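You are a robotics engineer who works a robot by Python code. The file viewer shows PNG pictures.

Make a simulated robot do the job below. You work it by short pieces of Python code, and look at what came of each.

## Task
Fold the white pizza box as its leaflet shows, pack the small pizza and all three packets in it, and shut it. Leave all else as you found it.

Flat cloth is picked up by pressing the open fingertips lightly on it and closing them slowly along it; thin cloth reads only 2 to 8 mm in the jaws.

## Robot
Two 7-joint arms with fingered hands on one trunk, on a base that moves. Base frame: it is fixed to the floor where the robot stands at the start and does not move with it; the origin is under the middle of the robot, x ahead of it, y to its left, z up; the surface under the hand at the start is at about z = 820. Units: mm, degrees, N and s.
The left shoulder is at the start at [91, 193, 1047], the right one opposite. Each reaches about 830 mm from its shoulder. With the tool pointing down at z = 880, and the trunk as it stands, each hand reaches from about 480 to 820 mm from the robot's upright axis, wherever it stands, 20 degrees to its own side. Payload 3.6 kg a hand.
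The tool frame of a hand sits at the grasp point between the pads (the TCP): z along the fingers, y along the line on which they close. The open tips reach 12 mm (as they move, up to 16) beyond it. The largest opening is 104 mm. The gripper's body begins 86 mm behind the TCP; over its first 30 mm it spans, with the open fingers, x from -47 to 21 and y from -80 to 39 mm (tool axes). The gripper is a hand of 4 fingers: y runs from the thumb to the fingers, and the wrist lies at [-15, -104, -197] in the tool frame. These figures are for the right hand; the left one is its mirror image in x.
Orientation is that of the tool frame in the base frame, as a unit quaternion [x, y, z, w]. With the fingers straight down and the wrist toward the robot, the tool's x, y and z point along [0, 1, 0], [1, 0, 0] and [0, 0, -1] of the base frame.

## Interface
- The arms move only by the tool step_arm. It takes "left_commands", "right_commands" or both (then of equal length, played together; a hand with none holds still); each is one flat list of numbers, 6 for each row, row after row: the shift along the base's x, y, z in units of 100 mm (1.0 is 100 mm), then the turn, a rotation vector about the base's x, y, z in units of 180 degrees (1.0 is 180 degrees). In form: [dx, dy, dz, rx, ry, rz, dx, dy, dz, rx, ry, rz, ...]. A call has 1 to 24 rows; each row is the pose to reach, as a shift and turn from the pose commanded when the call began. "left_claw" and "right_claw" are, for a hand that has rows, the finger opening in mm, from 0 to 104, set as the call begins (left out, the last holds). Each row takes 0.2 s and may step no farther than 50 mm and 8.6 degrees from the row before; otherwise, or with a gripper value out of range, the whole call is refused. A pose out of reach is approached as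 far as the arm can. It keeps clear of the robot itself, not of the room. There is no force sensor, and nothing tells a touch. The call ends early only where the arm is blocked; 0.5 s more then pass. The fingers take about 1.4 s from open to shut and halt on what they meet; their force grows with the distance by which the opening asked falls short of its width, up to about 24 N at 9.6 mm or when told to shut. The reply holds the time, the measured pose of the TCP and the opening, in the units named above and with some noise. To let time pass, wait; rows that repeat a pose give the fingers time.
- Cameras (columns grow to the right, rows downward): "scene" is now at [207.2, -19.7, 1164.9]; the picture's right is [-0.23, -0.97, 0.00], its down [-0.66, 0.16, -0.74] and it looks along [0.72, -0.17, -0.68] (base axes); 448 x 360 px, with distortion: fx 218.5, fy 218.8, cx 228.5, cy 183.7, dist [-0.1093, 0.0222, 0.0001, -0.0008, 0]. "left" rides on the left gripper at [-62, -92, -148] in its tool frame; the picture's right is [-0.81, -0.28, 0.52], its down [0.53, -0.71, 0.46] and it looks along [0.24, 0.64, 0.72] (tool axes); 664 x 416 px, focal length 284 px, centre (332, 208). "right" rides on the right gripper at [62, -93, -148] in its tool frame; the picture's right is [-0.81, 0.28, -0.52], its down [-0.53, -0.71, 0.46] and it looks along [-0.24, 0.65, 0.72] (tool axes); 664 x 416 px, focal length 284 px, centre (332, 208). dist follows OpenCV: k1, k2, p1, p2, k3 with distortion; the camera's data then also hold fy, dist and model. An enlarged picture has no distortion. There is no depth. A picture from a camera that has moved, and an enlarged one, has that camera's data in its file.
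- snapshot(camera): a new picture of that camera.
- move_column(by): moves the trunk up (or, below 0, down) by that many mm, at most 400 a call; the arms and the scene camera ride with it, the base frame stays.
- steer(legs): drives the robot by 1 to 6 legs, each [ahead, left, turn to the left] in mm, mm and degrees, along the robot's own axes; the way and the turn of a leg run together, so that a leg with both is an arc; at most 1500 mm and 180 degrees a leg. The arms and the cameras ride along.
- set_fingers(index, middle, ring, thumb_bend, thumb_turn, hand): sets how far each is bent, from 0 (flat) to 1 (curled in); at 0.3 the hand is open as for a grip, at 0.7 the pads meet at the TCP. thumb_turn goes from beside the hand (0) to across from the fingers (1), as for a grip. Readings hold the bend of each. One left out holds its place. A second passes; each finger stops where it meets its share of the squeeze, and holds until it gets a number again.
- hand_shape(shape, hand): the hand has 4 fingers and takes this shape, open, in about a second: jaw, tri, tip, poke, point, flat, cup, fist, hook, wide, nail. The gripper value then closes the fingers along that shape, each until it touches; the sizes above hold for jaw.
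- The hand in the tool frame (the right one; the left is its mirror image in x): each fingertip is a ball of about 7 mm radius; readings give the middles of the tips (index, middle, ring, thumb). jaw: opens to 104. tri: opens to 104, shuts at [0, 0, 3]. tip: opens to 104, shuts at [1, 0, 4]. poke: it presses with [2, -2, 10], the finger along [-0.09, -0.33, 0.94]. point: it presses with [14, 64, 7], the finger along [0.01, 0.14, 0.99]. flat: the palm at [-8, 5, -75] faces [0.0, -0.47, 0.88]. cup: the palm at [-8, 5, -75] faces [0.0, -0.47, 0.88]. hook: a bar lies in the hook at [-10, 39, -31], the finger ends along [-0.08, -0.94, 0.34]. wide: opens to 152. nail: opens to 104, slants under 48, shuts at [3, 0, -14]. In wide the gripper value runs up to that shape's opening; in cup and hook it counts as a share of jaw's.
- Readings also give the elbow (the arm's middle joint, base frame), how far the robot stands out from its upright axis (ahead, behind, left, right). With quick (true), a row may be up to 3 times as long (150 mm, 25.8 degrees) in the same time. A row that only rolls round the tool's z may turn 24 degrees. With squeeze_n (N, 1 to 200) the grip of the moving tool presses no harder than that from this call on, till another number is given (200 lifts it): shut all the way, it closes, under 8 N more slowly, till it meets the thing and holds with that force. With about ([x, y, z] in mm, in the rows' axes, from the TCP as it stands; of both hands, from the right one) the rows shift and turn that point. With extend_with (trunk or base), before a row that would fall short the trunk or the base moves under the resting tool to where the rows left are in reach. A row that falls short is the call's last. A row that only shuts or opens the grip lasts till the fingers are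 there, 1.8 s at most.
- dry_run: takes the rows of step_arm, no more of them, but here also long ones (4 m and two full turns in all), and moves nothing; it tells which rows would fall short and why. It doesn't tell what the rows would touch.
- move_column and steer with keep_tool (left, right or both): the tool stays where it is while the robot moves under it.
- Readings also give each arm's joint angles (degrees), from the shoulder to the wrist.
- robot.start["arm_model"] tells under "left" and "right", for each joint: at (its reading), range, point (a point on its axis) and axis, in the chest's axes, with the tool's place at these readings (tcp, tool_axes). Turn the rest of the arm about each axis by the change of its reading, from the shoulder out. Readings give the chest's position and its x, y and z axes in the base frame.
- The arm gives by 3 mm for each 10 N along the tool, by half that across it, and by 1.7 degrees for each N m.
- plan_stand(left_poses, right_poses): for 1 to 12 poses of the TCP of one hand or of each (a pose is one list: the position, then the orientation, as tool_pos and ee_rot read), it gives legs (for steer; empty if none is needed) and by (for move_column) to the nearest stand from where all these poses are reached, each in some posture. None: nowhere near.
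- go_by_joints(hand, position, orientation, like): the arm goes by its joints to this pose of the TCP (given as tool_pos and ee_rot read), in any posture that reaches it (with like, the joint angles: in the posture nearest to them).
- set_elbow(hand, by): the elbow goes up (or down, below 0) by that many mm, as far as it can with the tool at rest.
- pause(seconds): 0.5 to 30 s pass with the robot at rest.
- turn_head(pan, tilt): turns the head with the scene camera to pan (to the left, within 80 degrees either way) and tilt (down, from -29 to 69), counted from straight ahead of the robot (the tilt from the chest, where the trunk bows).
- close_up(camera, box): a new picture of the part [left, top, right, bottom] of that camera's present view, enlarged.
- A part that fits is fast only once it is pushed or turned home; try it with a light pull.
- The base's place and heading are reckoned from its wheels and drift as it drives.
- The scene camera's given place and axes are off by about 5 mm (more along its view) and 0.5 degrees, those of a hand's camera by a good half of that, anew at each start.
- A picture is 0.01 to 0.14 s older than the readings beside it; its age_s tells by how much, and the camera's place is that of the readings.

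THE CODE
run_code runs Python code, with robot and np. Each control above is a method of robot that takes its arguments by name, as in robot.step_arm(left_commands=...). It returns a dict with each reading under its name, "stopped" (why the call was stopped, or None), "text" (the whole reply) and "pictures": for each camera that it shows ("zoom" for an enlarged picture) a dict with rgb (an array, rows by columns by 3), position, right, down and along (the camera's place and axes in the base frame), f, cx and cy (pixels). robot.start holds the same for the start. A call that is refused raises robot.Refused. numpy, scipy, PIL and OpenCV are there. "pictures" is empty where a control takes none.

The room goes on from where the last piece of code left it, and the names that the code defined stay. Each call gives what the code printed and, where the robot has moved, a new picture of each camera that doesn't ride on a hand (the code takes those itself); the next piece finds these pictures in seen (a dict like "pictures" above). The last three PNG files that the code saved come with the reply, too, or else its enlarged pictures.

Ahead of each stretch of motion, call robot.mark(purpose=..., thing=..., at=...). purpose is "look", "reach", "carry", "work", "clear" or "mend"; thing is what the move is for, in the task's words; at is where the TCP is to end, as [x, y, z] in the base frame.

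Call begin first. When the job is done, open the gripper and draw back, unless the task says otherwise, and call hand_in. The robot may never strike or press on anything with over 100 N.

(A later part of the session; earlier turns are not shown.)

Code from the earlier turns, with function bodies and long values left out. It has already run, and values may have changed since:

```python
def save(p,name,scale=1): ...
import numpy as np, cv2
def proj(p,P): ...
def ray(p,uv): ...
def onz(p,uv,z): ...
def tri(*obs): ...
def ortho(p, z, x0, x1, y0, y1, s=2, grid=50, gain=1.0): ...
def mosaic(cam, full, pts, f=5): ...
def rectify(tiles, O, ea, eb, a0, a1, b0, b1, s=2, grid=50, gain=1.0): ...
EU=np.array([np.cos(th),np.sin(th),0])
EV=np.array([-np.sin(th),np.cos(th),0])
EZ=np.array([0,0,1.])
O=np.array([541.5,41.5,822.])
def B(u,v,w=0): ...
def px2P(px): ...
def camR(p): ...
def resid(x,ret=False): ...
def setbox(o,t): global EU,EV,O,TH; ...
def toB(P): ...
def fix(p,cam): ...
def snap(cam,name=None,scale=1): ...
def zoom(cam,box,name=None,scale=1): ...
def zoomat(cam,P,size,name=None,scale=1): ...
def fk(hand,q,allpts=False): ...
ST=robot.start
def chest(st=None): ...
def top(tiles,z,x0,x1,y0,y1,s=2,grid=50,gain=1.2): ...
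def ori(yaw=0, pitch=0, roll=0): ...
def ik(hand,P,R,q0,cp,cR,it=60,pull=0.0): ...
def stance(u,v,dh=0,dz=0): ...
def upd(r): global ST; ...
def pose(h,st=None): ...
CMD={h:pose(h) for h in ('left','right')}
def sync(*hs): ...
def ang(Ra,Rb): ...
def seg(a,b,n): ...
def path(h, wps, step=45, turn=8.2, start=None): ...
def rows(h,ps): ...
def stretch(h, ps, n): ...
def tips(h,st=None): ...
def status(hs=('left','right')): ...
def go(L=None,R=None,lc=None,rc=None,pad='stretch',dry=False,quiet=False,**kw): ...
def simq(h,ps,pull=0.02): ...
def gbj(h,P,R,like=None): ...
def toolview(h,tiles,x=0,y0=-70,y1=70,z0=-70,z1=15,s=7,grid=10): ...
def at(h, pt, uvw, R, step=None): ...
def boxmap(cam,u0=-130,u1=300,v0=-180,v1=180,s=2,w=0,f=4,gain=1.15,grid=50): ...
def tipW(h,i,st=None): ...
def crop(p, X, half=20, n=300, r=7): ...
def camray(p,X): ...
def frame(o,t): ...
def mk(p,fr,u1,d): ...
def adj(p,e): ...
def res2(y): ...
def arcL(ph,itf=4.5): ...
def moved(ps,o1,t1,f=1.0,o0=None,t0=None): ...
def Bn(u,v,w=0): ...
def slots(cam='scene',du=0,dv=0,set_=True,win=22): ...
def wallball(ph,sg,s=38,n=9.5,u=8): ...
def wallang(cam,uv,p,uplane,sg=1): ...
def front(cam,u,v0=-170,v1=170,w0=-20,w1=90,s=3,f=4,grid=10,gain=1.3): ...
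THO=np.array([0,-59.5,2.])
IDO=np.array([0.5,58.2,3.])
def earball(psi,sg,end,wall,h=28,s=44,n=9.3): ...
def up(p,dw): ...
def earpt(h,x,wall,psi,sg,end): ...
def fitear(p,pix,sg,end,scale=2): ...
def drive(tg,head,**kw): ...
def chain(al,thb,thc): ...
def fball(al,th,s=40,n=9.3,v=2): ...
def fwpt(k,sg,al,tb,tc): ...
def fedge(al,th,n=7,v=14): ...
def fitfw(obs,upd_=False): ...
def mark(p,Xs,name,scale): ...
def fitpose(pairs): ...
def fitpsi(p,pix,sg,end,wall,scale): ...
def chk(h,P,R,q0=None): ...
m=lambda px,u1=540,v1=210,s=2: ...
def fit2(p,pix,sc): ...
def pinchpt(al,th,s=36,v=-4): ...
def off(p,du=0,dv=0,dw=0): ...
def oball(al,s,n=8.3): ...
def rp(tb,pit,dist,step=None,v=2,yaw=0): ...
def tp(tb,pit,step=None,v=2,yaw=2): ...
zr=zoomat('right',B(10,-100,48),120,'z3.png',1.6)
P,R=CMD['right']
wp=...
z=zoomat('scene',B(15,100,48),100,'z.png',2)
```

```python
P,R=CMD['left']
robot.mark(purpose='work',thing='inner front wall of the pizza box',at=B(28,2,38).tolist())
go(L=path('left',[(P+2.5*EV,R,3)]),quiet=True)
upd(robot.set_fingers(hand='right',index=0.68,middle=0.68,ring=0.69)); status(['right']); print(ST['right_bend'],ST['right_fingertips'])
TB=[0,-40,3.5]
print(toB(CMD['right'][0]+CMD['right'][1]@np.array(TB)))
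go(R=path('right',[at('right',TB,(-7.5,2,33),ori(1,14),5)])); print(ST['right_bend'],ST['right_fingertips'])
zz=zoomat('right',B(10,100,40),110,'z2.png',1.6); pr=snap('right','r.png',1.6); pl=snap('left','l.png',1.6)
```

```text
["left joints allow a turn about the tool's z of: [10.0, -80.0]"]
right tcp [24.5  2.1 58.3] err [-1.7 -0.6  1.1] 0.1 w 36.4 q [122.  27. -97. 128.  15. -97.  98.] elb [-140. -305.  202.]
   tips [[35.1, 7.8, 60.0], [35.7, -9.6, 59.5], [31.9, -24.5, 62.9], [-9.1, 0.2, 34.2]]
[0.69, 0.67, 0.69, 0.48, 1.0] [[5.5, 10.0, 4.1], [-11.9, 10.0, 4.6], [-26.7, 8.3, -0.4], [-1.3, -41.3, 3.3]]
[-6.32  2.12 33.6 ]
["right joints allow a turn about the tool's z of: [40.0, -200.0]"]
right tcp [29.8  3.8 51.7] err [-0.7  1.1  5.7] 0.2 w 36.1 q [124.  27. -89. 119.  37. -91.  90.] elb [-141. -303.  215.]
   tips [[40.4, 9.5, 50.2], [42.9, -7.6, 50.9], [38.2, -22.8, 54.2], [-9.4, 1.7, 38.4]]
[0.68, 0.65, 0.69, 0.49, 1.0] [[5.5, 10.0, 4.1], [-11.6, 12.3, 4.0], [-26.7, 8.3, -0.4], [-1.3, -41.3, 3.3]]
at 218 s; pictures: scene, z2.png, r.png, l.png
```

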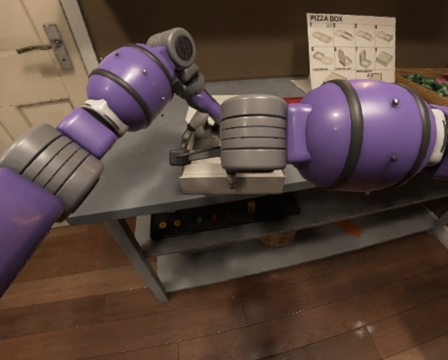

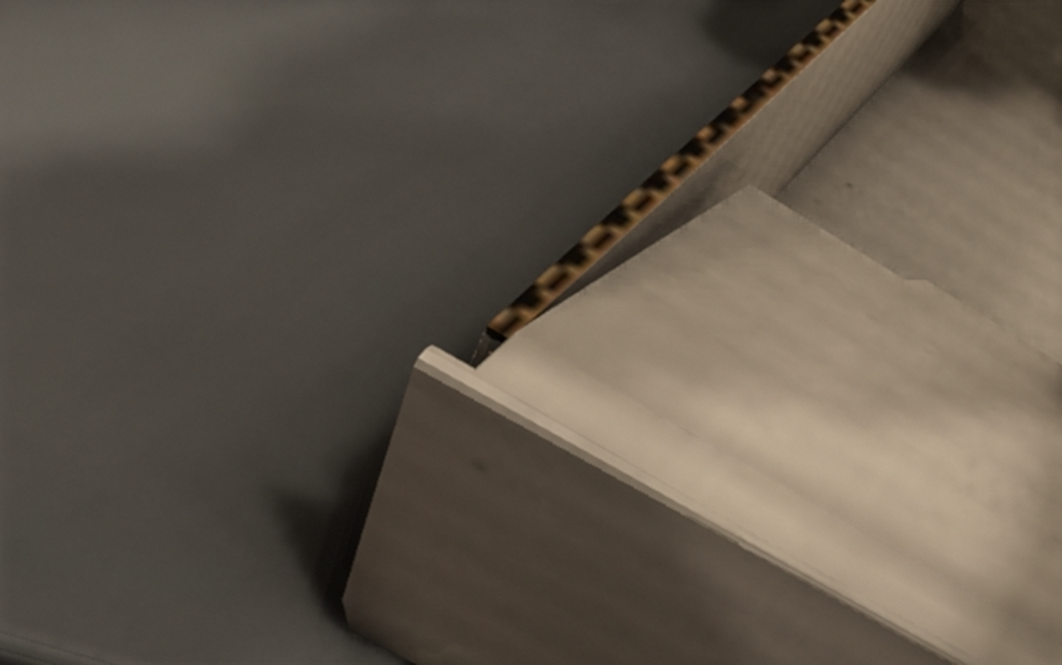

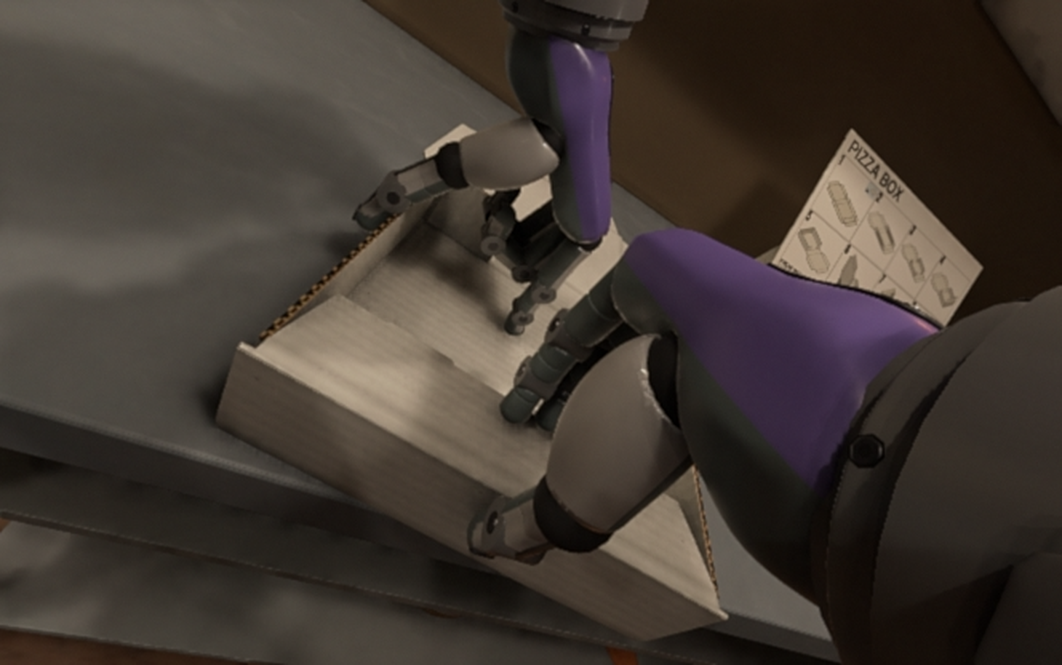

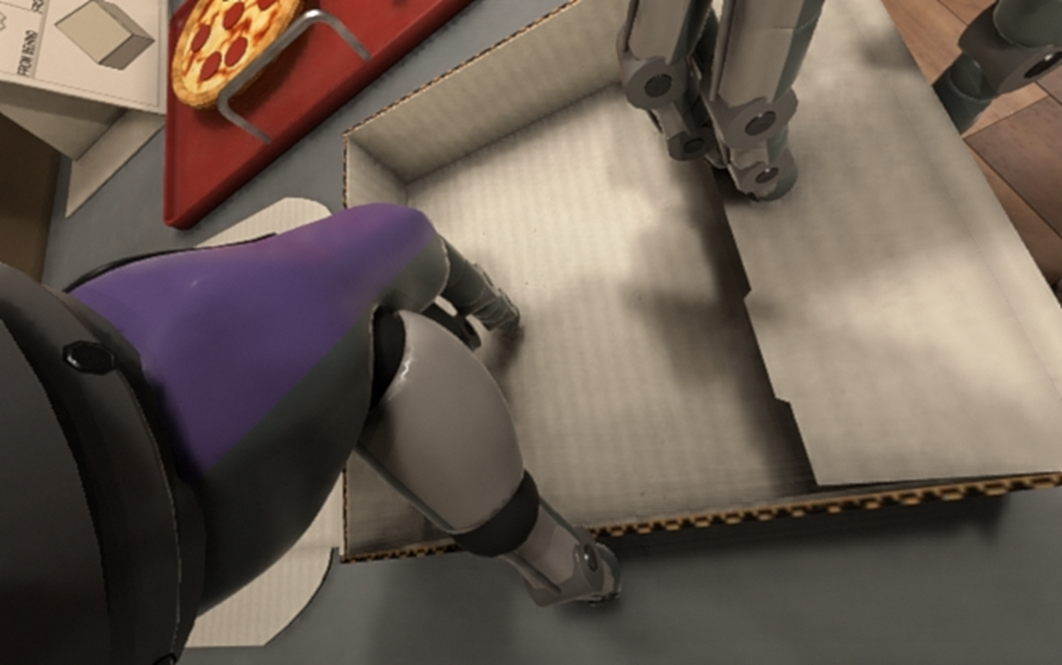

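```python
upd(robot.set_fingers(hand='right',index=0.75,middle=0.75,ring=0.74)); status(['right']); print(ST['right_bend'],ST['right_fingertips'])
go(R=path('right',[at('right',TB,(-5.5,2,32),ori(1,3),5)])); print(ST['right_bend'],ST['right_fingertips'])
zz=zoomat('right',B(10,100,40),110,'z2.png',1.6); pr=snap('right','r.png',1.6); pl=snap('left','l.png',1.6)
```

```text
right tcp [32.7  2.9 51.7] err [2.3 0.2 5.7] 0.6 w 33.5 q [124.  28. -89. 119.  37. -90.  90.] elb [-141. -303.  215.]
   tips [[38.8, 10.7, 49.7], [40.7, -8.6, 51.5], [28.9, -24.4, 58.1], [-6.7, 1.9, 38.1]]
[0.71, 0.7, 0.74, 0.5, 1.0] [[7.7, 5.5, 3.6], [-11.6, 7.5, 2.1], [-27.2, -2.6, -7.4], [-0.4, -41.6, 3.3]]
["right joints allow a turn about the tool's z of: [30.0, -180.0]"]
right tcp [34.2  3.1 45.3] err [-0.   0.5  7.8] 0.8 w 31.9 q [124.  27. -86. 111.  50. -87.  83.] elb [-141. -302.  216.]
   tips [[37.1, 10.4, 43.4], [40.1, -7.4, 45.5], [31.7, -24.2, 52.3], [-8.2, 2.0, 39.3]]
[0.72, 0.71, 0.74, 0.51, 1.0] [[7.2, 2.9, 2.2], [-10.6, 5.7, 0.1], [-27.2, -2.6, -7.4], [-0.4, -42.7, 3.5]]
at 224 s; pictures: scene, z2.png, r.png, l.png
```

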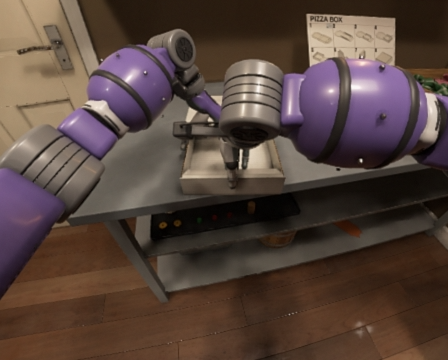

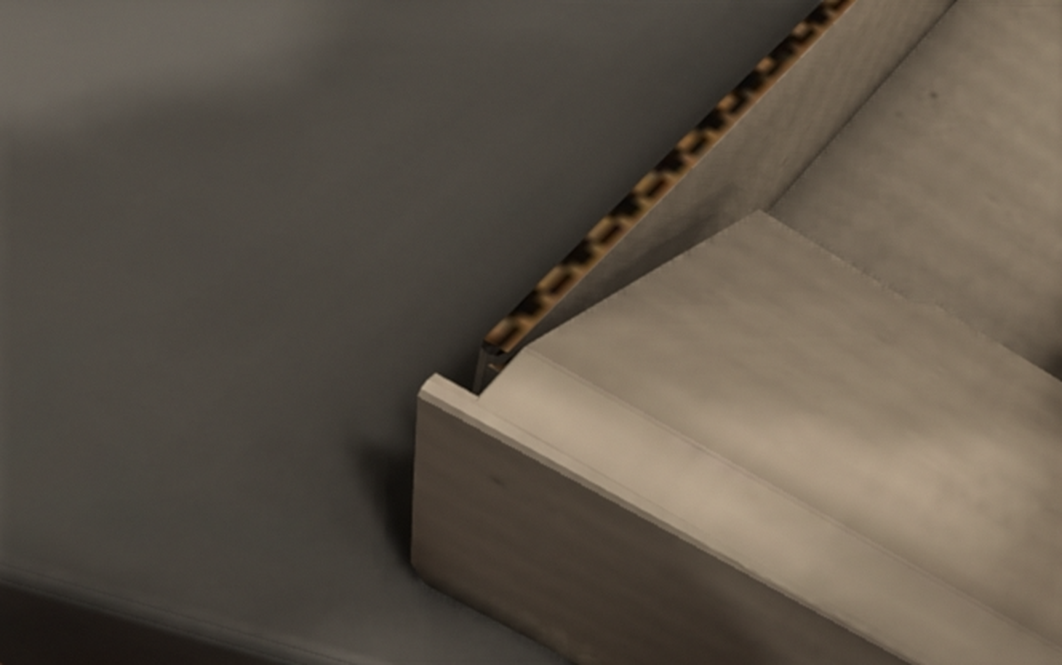

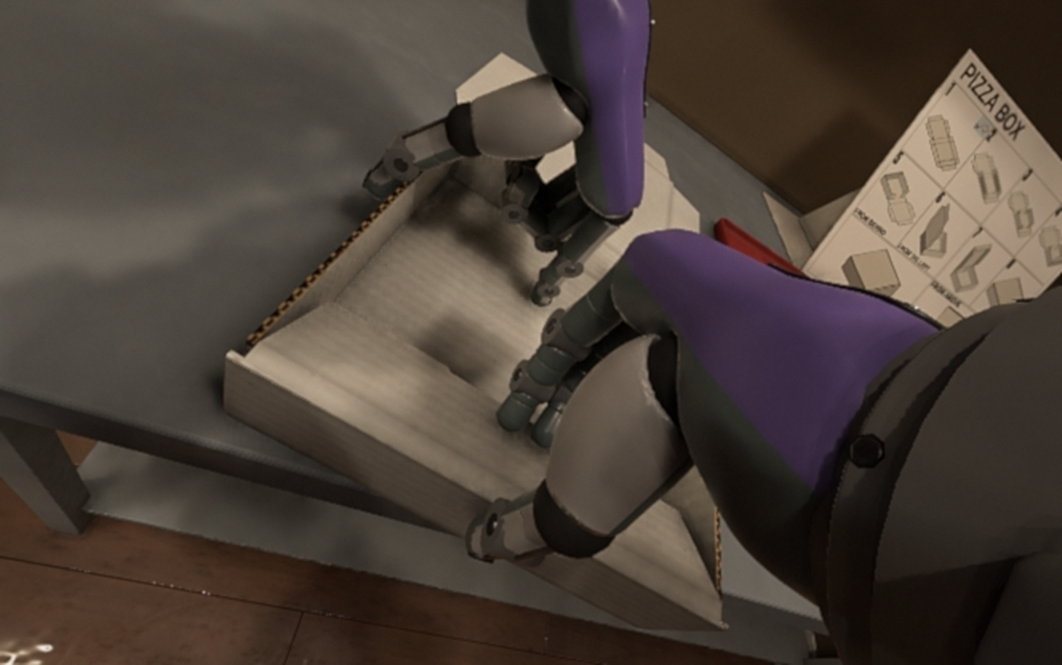

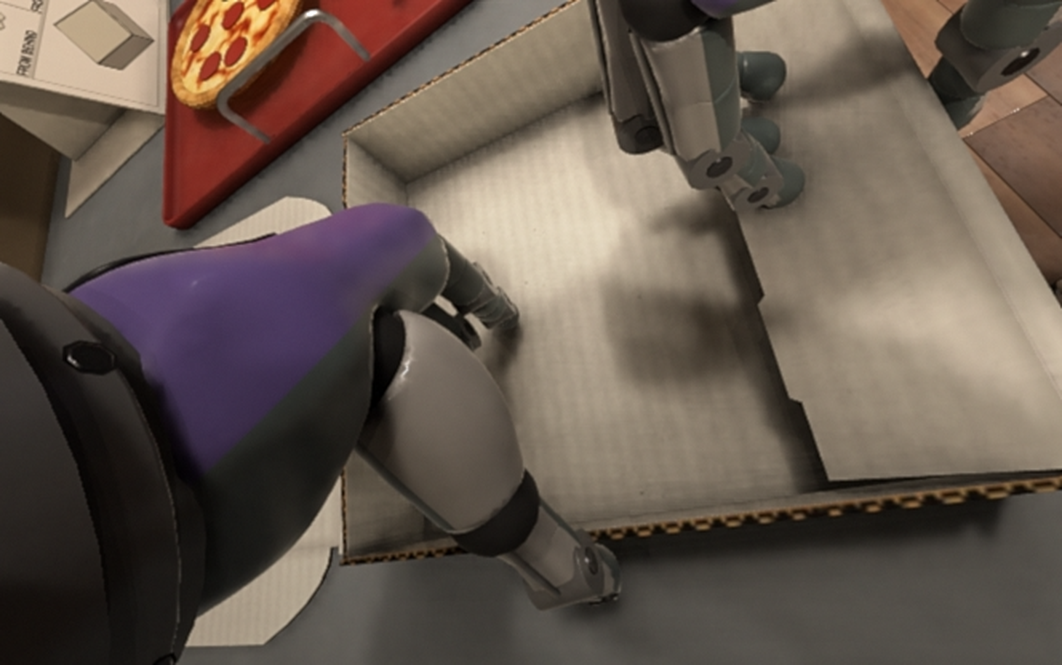

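```python
zz=zoomat('right',B(2,100,48),40,'z2.png',1.6); zl=zoomat('left',B(5,100,48),60,'z3.png',1.6); z=zoomat('scene',B(15,0,40),260,'z.png',2.4)
```

```text
at 228 s; pictures: z2.png, z3.png, z.png
```

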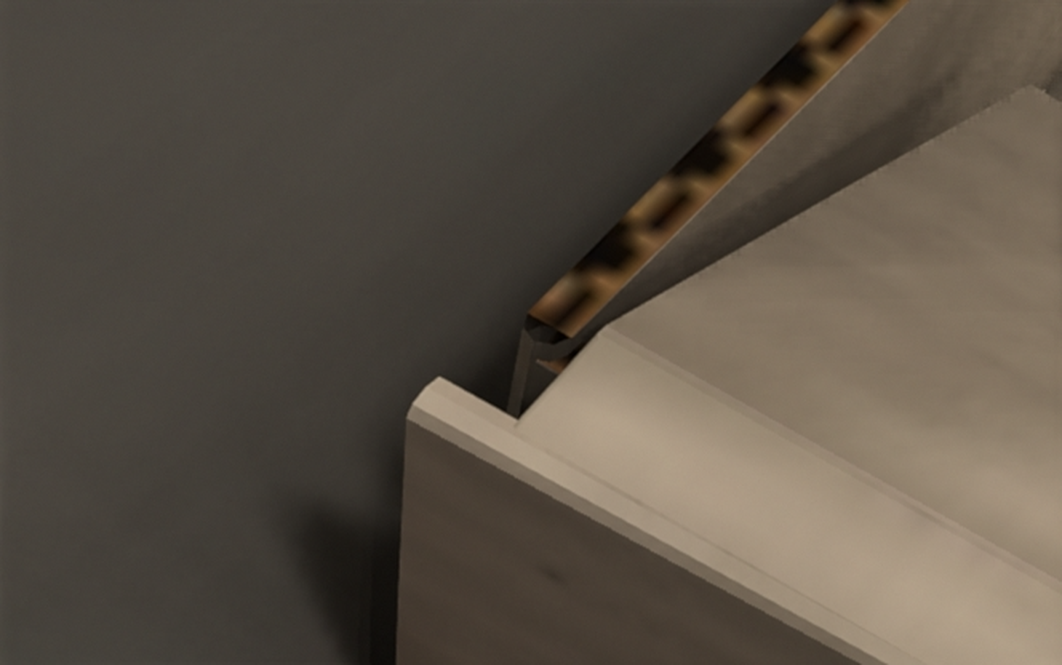

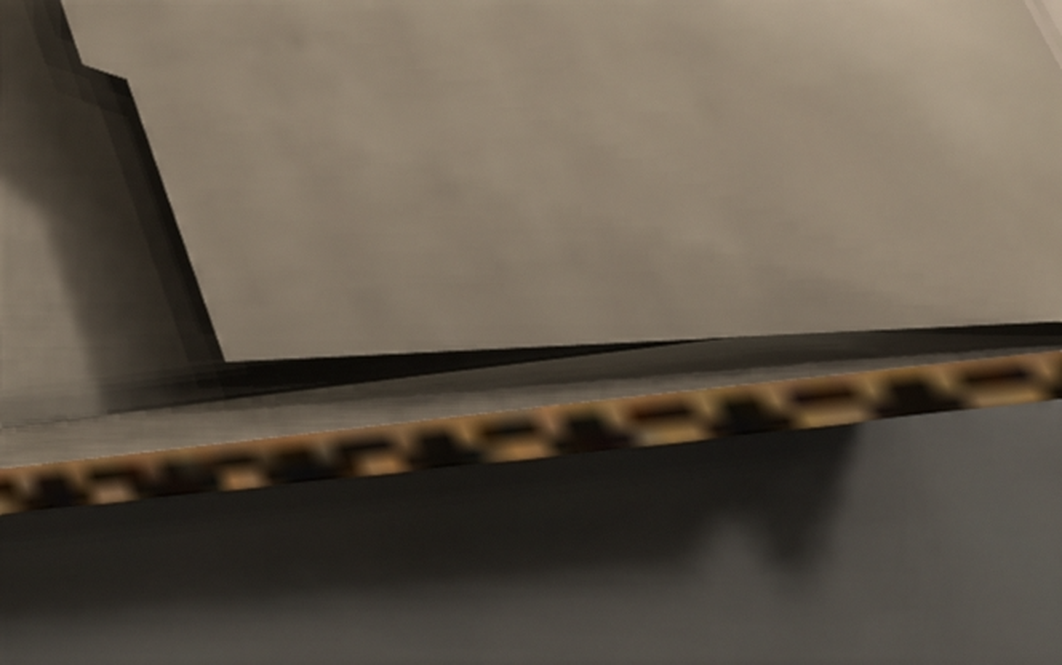

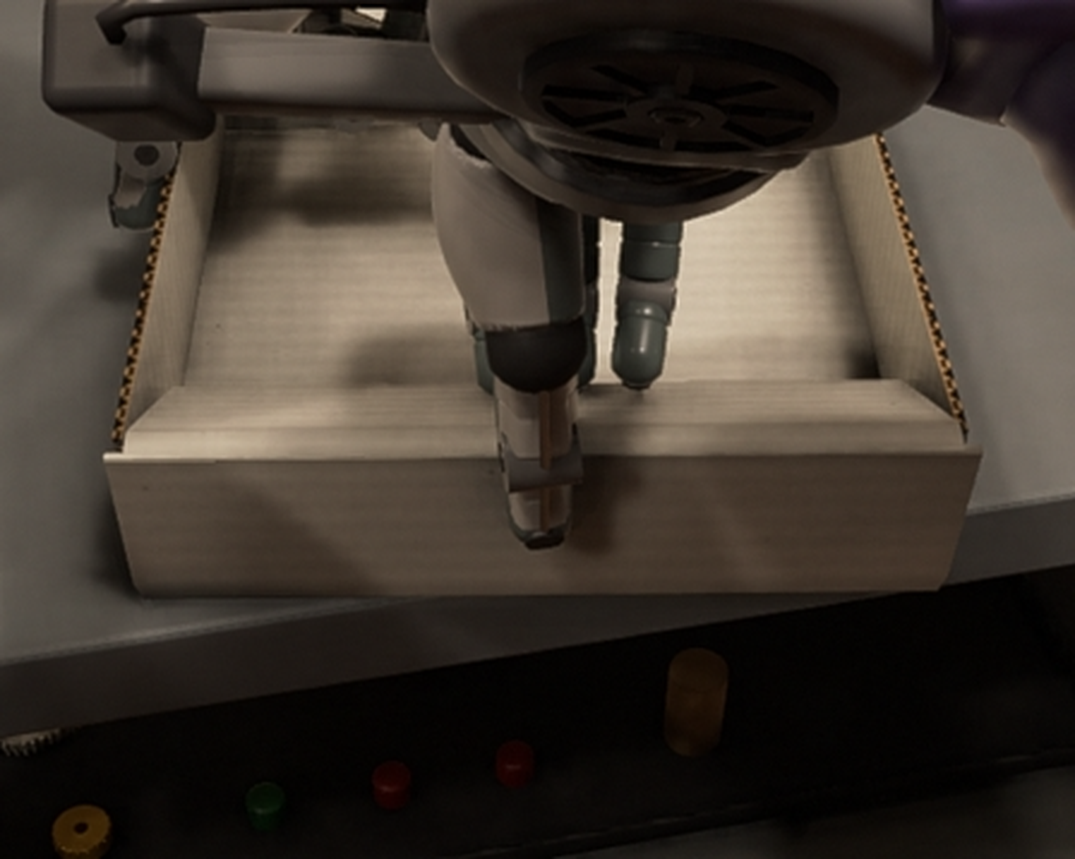

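```python
CT=[0,0,3.5]
wp=[at('right',CT,(15,2.5,31),ori(1,-2),6),at('right',CT,(9.5,2.5,27),ori(1,-13),4)]
robot.mark(purpose='work',thing='inner front wall of the pizza box',at=wp[-1][0].tolist())
go(R=path('right',wp),rc=0,squeeze_n=200); print(ST['right_bend'],ST['right_fingertips']); status(['left'])
z=zoomat('scene',B(15,0,40),260,'z.png',2.4); pr=snap('right','r.png',1.6); pl=snap('left','l.png',1.6)
```

```text
["right joints allow a turn about the tool's z of: [20.0, -140.0]"]
right tcp [12.7  1.6 34.8] err [ 2.4 -0.9  4.4] 0.7 w 13.1 q [123.  24. -83. 102.  65. -91.  75.] elb [-135. -286.  214.]
   tips [[15.7, 8.1, 31.1], [17.9, -9.5, 30.8], [17.1, -25.4, 34.7], [-11.7, 1.3, 37.0]]
[0.71, 0.71, 0.71, 0.58, 1.0] [[6.4, 3.9, 3.0], [-11.2, 5.8, 2.8], [-27.1, 4.0, -0.8], [0.0, -24.3, 3.1]]
left tcp [135.6  61.4  24.1] err [-0.3 -1.2  4.1] 1.1 w 97.2 q [112.   9. -48.  48.  67. -91. -42.] elb [-121.  225.  172.]
   tips [[150.5, 5.4, 6.6], [147.3, 55.2, 70.3], [162.4, 61.2, 80.0], [118.4, 116.8, 38.3]]
at 230 s; pictures: scene, z.png, r.png, l.png
```

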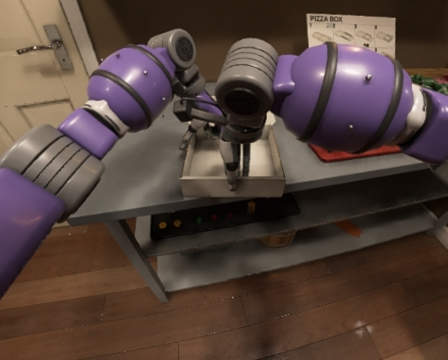

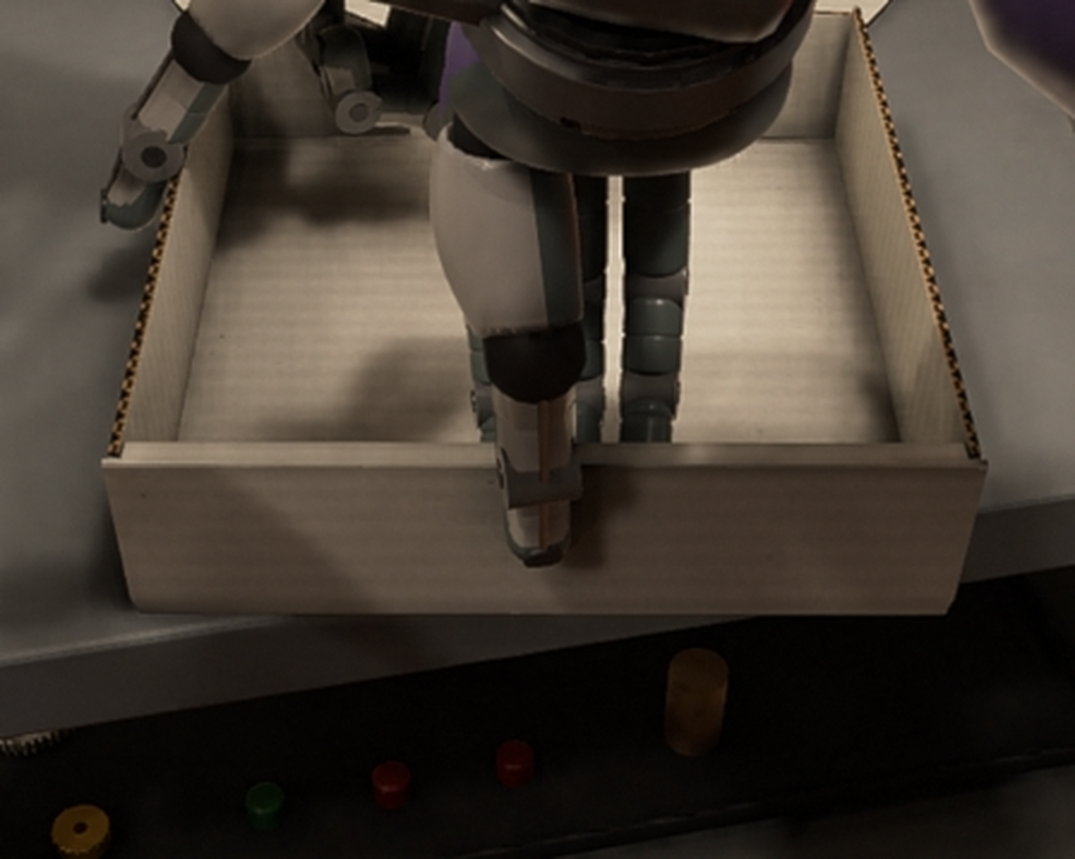

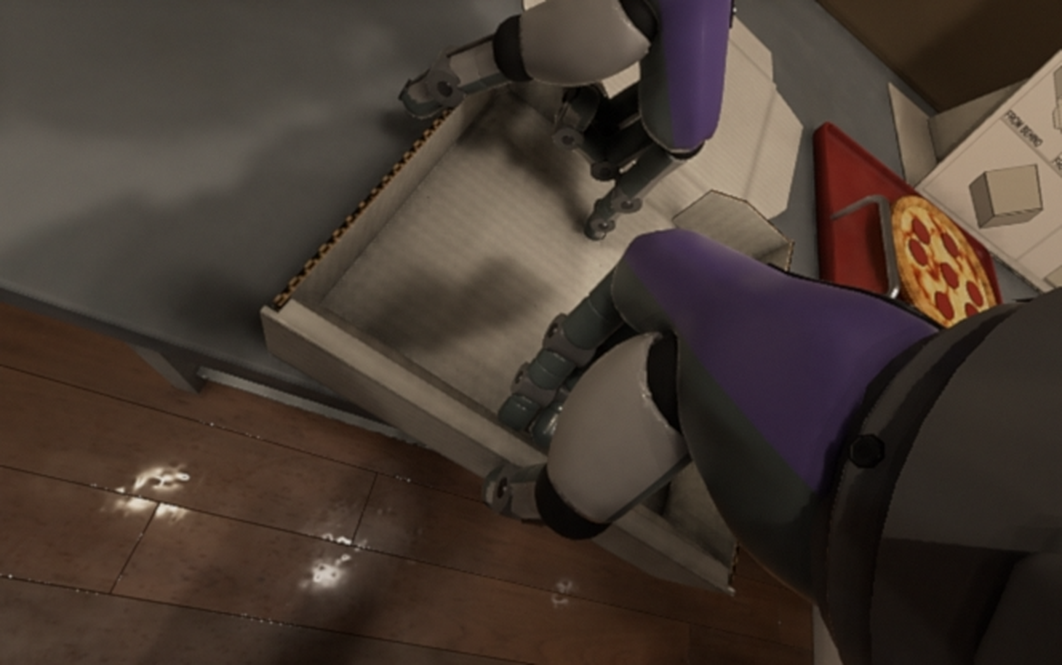

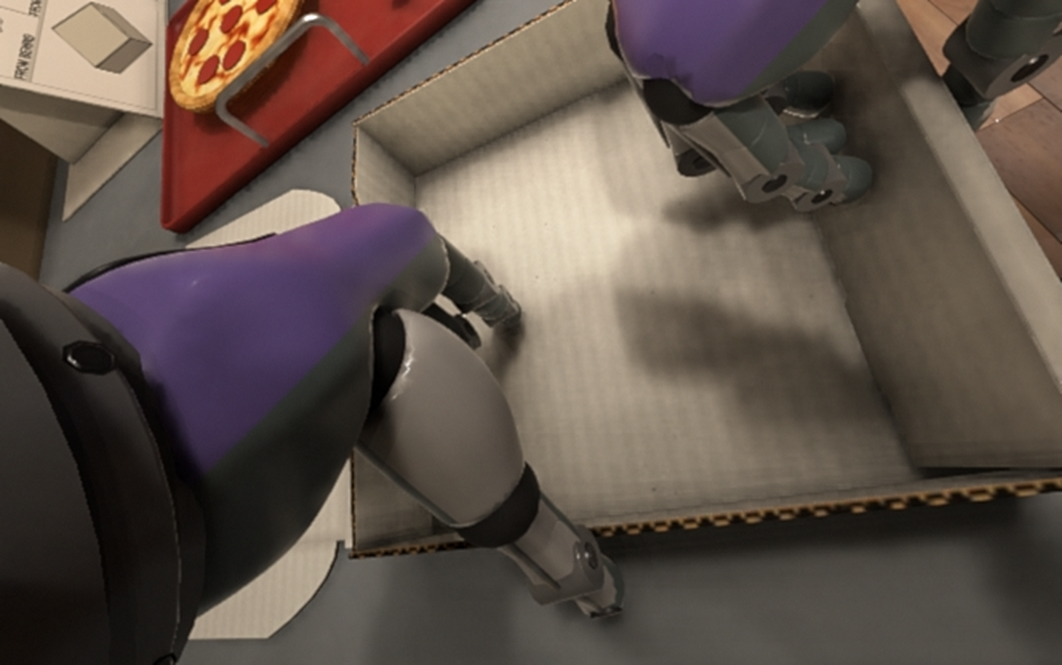

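```python
print('scene',[toB(onz(z,np.array(uv)/2.4,O[2]+w)).round(1).tolist() for uv,w in (((138,613),-2.5),((947,613),-2.5),((103,463),50.5),((987,463),50.5),((857,10),50),((836,140),0),((232,140),0))])
print('left',[toB(onz(pl,np.array(uv)/1.6,O[2]+w)).round(1).tolist() for uv,w in (((920,468),3),((845,290),1),((822,232),3),((355,122),50),((352,553),50),((417,178),0))])
zl=zoomat('left',B(10,55,5),110,'z2.png',1.6); zz=zoomat('right',B(-3,100,48),60,'z3.png',1.6)
```

```text
scene [[-4.2, 101.8, -2.5], [-6.6, -104.3, -2.5], [-4.6, 102.3, 50.5], [-7.0, -104.4, 50.5], [202.3, -105.6, 50.0], [205.0, -105.8, 0.0], [207.3, 97.9, 0.0]]
left [[21.3, 96.3, 3.0], [20.9, 34.4, 1.0], [20.9, 11.1, 3.0], [203.4, -105.2, 50.0], [206.5, 97.5, 50.0], [203.8, -103.8, 0.0]]
at 230 s; pictures: z2.png, z3.png
```

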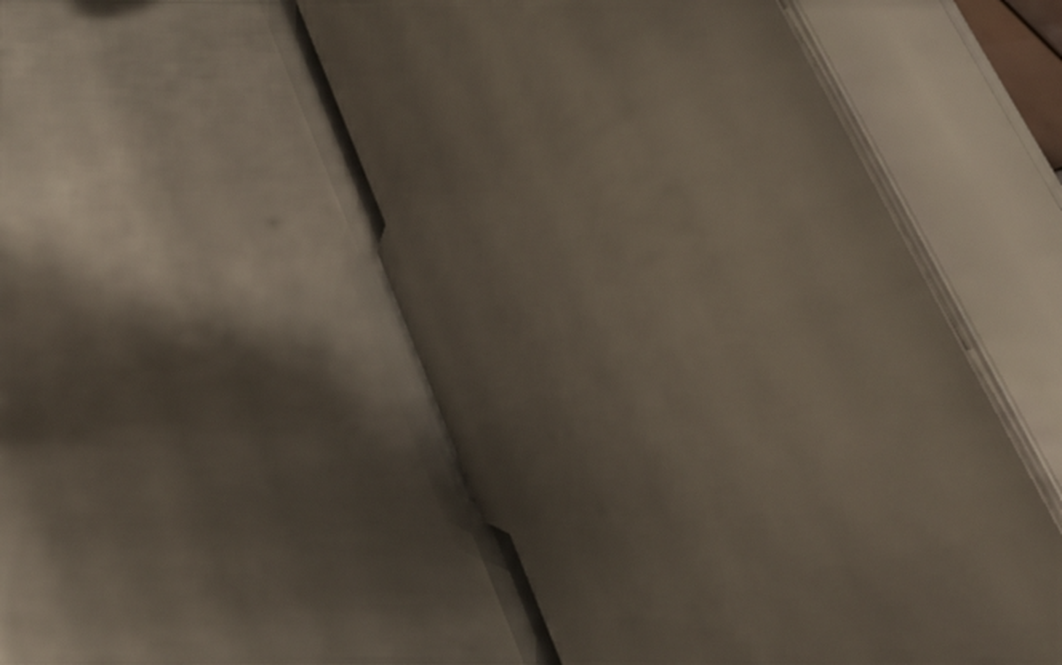

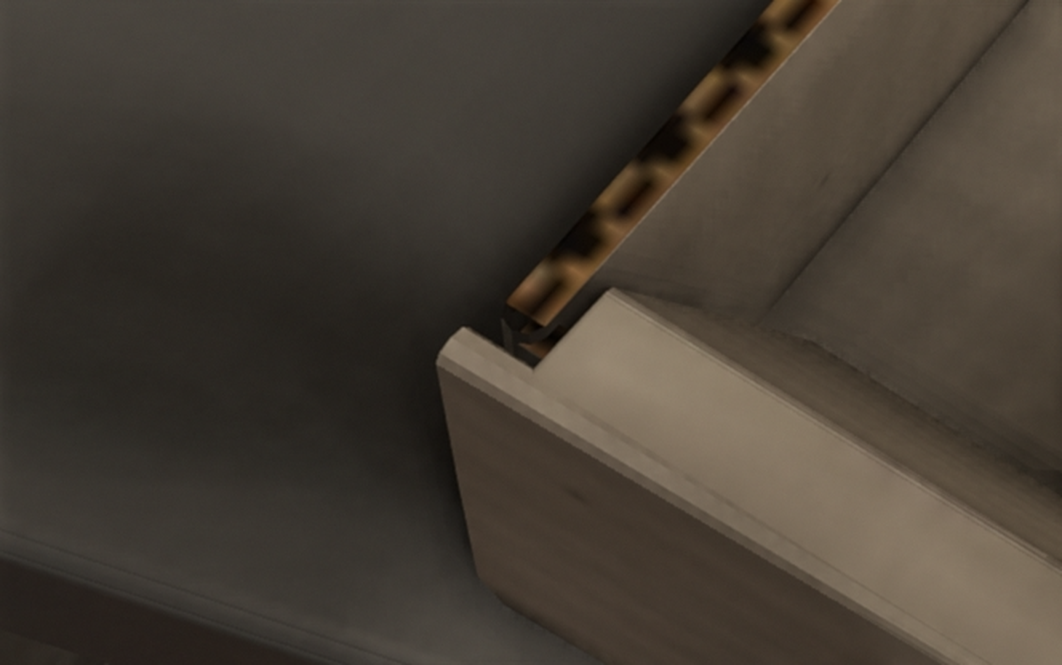

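```python
setbox(B(-4.7,-1.5),TH-0.7)
wp=[at('right',CT,(13,2.5,16),ori(0.5,-8),3.5)]
robot.mark(purpose='work',thing='inner front wall of the pizza box',at=wp[-1][0].tolist())
go(R=path('right',wp),rc=23); print(ST['right_bend'],ST['right_fingertips']); status(['left'])
z=zoomat('scene',B(15,0,40),260,'z.png',2.4); pl=snap('left','l.png',1.6)
```

```text
["right joints allow a turn about the tool's z of: [30.0, -160.0]"]
right tcp [15.2  2.1 25.1] err [ 1.7 -0.4  5.7] 0.3 w 21.2 q [123.  25. -85. 107.  60. -90.  81.] elb [-132. -293.  214.]
   tips [[26.0, 7.3, 19.8], [26.6, -8.9, 21.1], [25.9, -25.8, 23.7], [-10.2, 0.9, 25.1]]
[0.67, 0.67, 0.68, 0.58, 1.0] [[5.1, 11.4, 3.9], [-11.1, 11.7, 2.5], [-28.0, 10.6, -0.1], [-1.1, -25.2, 3.5]]
left tcp [139.4  64.8  24.1] err [-0.4 -1.   4.1] 1.0 w 98.0 q [112.   9. -49.  48.  67. -92. -42.] elb [-118.  224.  173.]
   tips [[158.7, 9.3, 7.1], [151.2, 58.6, 70.3], [166.2, 64.9, 79.9], [121.5, 119.9, 38.4]]
at 232 s; pictures: scene, z.png, l.png
```

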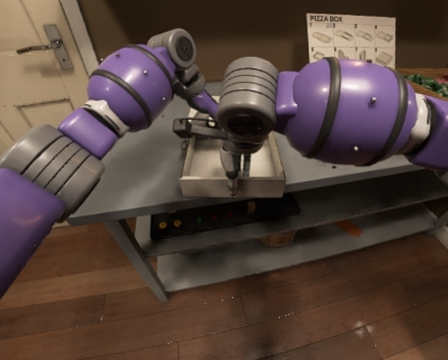

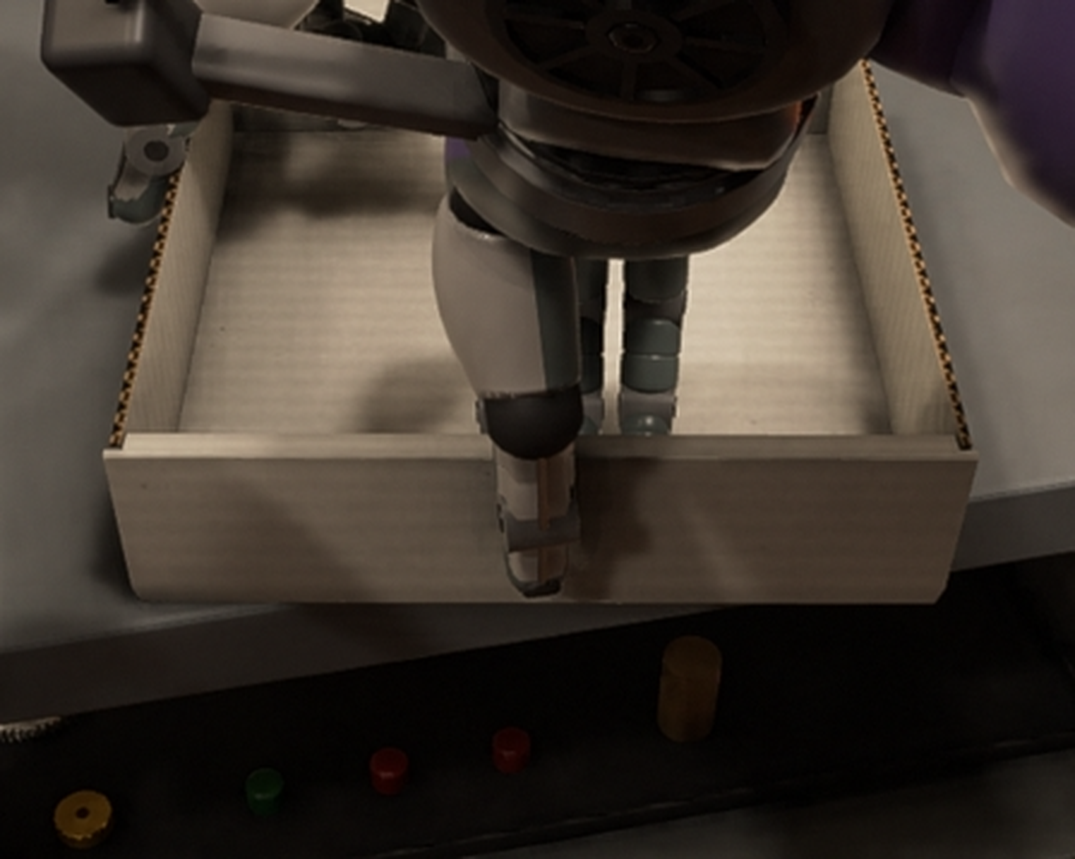

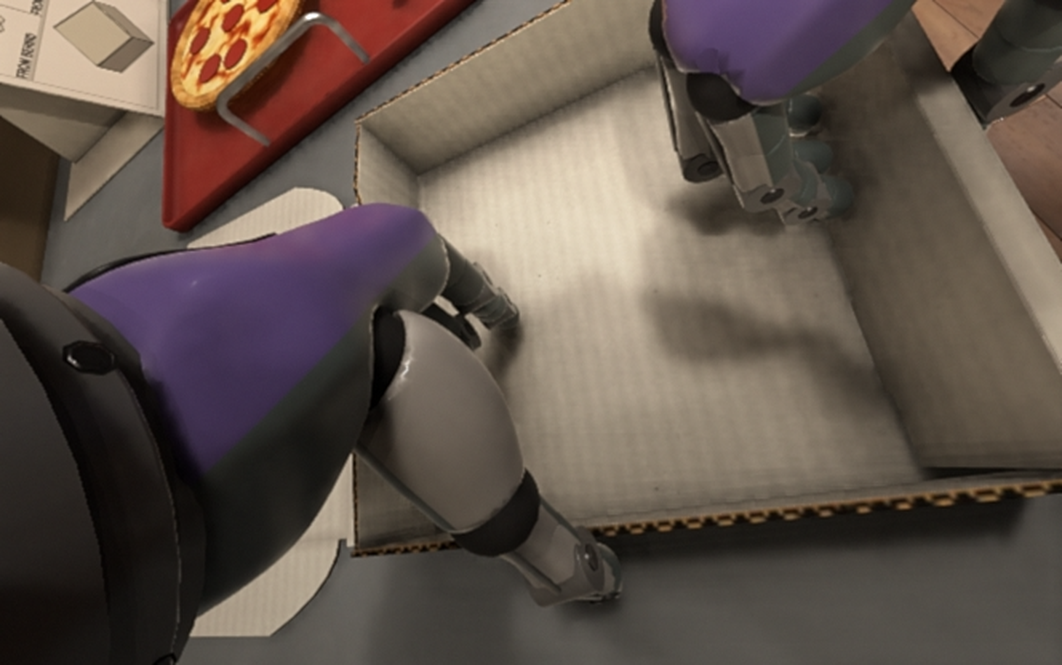

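```python
go(R=path('right',[at('right',CT,(14.5,2.5,11),ori(0.5,-8),3)]))
w0=toB(pose('right')[0]+pose('right')[1]@np.array(CT))[2]; print(w0)
wp=[at('right',CT,(14,2.5,w0+0.5),ori(0.5,-9),4),at('right',CT,(7,2.5,w0+1.5),ori(0.5,-13),2)]
go(R=path('right',wp),rc=0); print(ST['right_bend'],ST['right_fingertips']); status(['left'])
z=zoomat('scene',B(15,0,40),260,'z.png',2.4); pl=snap('left','l.png',1.6); zl=zoomat('left',B(10,55,5),110,'z2.png',1.6)
```

```text
["right joints allow a turn about the tool's z of: [30.0, -160.0]"]
right tcp [15.5  3.1 22.9] err [0.5 0.6 8.5] 0.3 w 19.3 q [123.  25. -85. 107.  60. -89.  81.] elb [-129. -292.  214.]
   tips [[23.0, 9.4, 18.8], [26.1, -8.4, 18.3], [22.8, -24.6, 22.5], [-9.8, 3.2, 23.6]]
19.479246208717313
["right joints allow a turn about the tool's z of: [30.0, -150.0]"]
right tcp [ 9.7  2.1 26.6] err [ 1.9 -0.4  2.3] 1.5 w 12.8 q [123.  25. -84. 105.  64. -90.  78.] elb [-128. -291.  213.]
   tips [[17.2, 3.8, 21.2], [18.4, -7.2, 20.8], [16.7, -25.9, 24.1], [-13.7, 2.0, 28.3]]
[0.7, 0.68, 0.7, 0.58, 1.0] [[1.6, 8.4, 3.8], [-9.4, 9.5, 4.0], [-28.1, 7.0, 1.1], [0.2, -23.3, 3.1]]
left tcp [139.7  64.2  24.5] err [-0.  -1.6  4.5] 1.1 w 104.1 q [112.   9. -48.  48.  67. -92. -42.] elb [-117.  226.  173.]
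   tips [[156.9, 8.1, 7.8], [151.7, 58.2, 70.7], [166.7, 64.4, 80.3], [120.8, 121.6, 39.2]]
at 237 s; pictures: scene, z.png, l.png, z2.png
```

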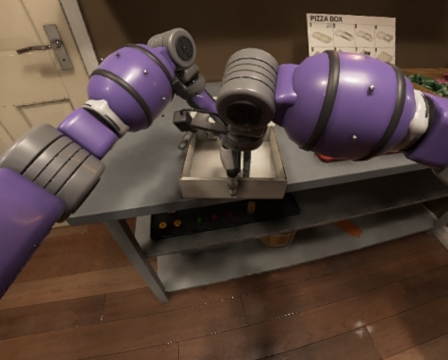

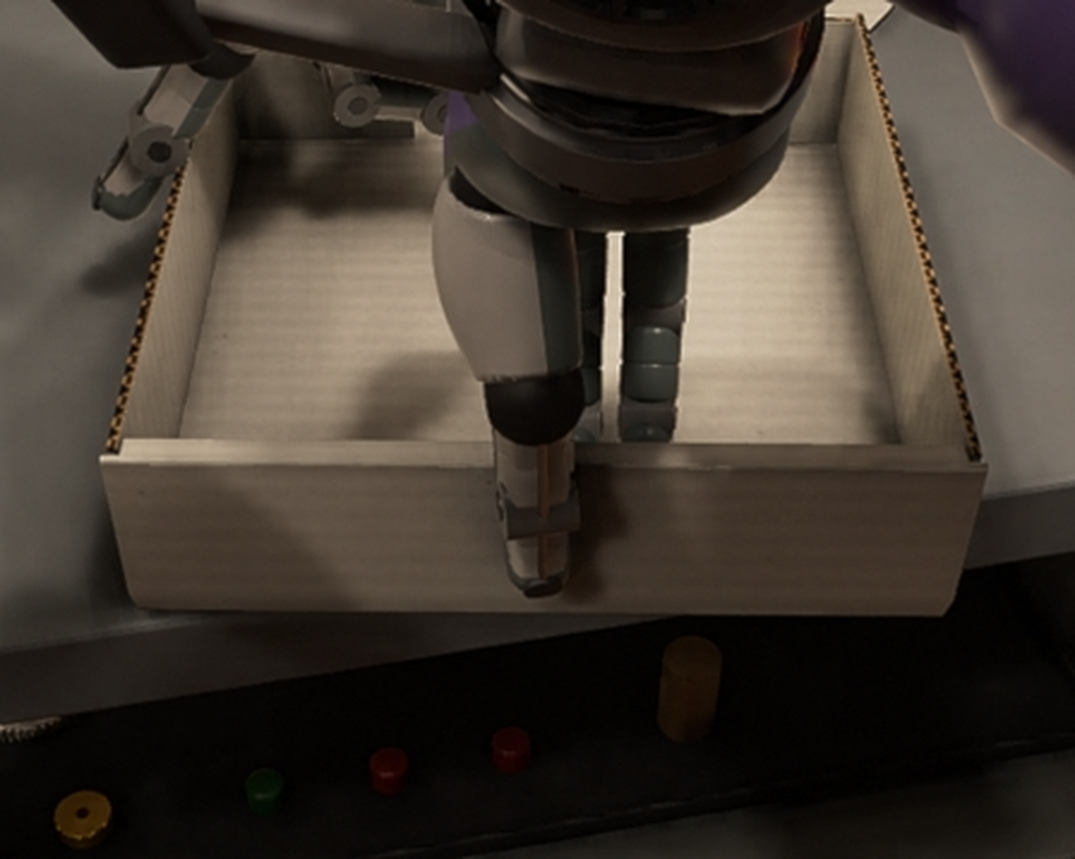

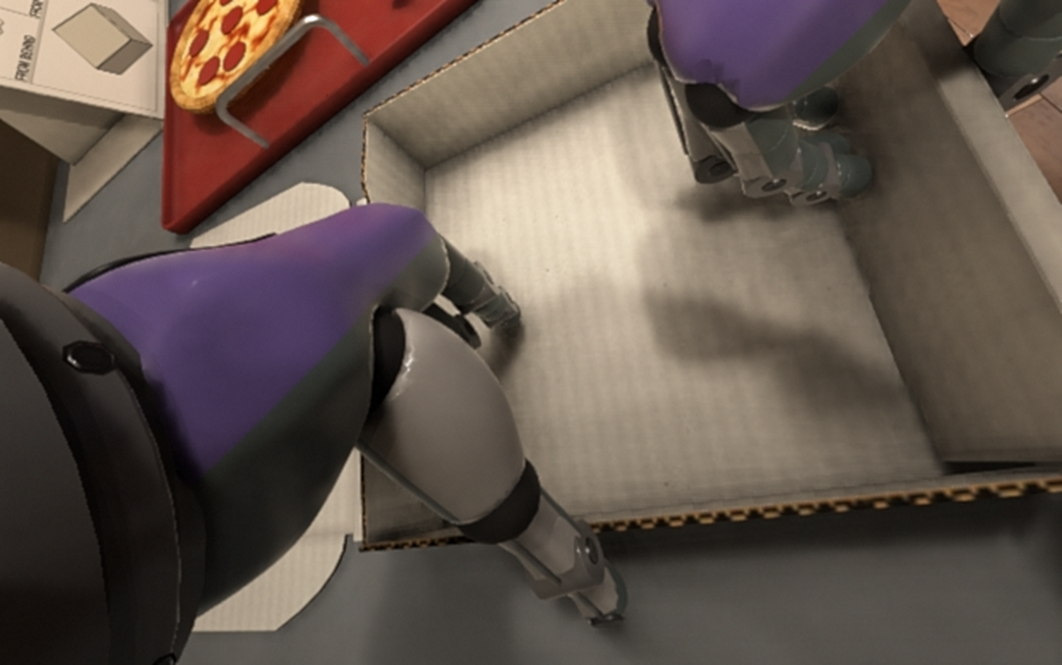

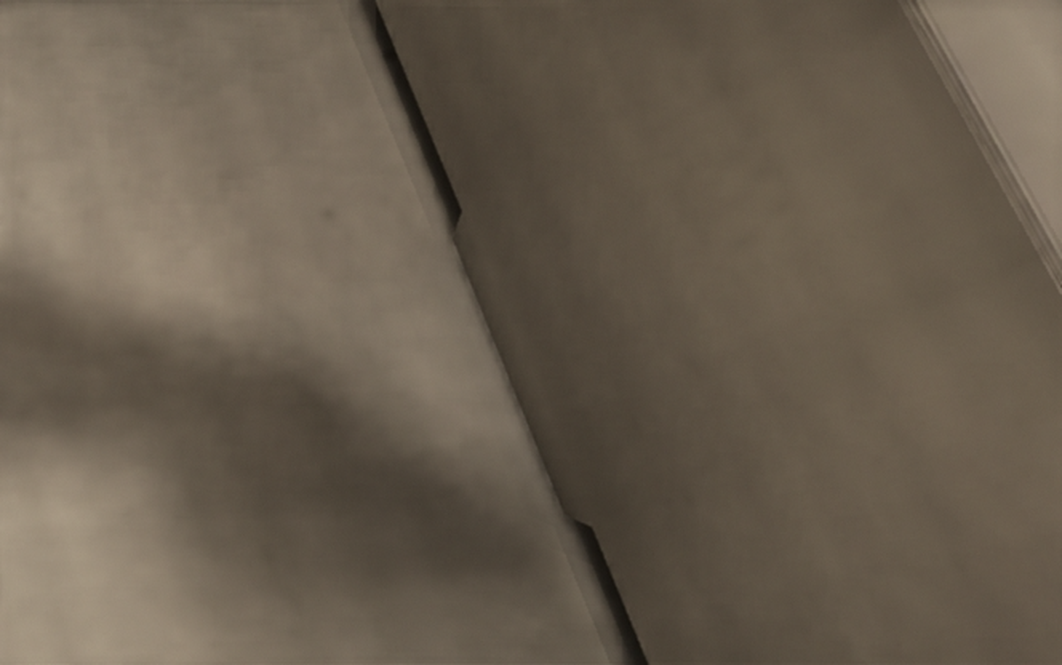

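```python
P,R=CMD['left']
go(L=path('left',[(P-5*EZ,R,3)]))
FP=[-10,8.5,4]; f0=toB(CMD['right'][0]+CMD['right'][1]@np.array(FP)); print(f0)
wp=[at('right',FP,off(f0,-0.5,0,1.5),ori(0.5,-4),1.0),at('right',FP,off(f0,-4,0,2.5),ori(0.5,3),1.2)]
go(R=path('right',wp)); print(ST['right_bend'],ST['right_fingertips']); status(['left'])
z=zoomat('scene',B(15,0,40),260,'z.png',2.4); pl=snap('left','l.png',1.6); zl=zoomat('left',B(10,55,5),110,'z2.png',1.6)
```

```text
["left joints allow a turn about the tool's z of: [10.0, -60.0]"]
left tcp [140.8  62.9  23.2] err [ 1.1 -2.9  8.2] 1.7 w 98.8 q [112.   9. -48.  48.  67. -91. -42.] elb [-123.  226.  171.]
   tips [[158.7, 8.1, 5.8], [152.6, 57.2, 69.4], [167.6, 63.5, 79.1], [122.2, 119.1, 37.0]]
[15.26 -7.43 18.58]
["right joints allow a turn about the tool's z of: [50.0, -190.0]"]
right tcp [ 5.2  2.8 27.1] err [2.7 0.3 2.5] 0.6 w 10.5 q [123.  27. -88. 118.  48. -91.  90.] elb [-131. -304.  213.]
   tips [[15.2, 5.5, 23.6], [16.7, -7.6, 23.3], [14.4, -25.6, 28.4], [-12.1, 2.1, 23.7]]
[0.67, 0.67, 0.69, 0.62, 1.0] [[2.6, 9.8, 4.2], [-10.5, 11.1, 4.5], [-28.5, 9.0, -0.8], [-0.5, -17.5, 2.4]]
left tcp [140.9  64.4  22.7] err [ 1.1 -1.4  7.7] 1.9 w 99.4 q [112.   9. -48.  48.  68. -91. -42.] elb [-119.  223.  166.]
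   tips [[158.4, 8.6, 7.4], [152.6, 58.8, 69.0], [167.7, 65.1, 78.6], [122.4, 120.7, 36.4]]
at 240 s; pictures: scene, z.png, l.png, z2.png
```

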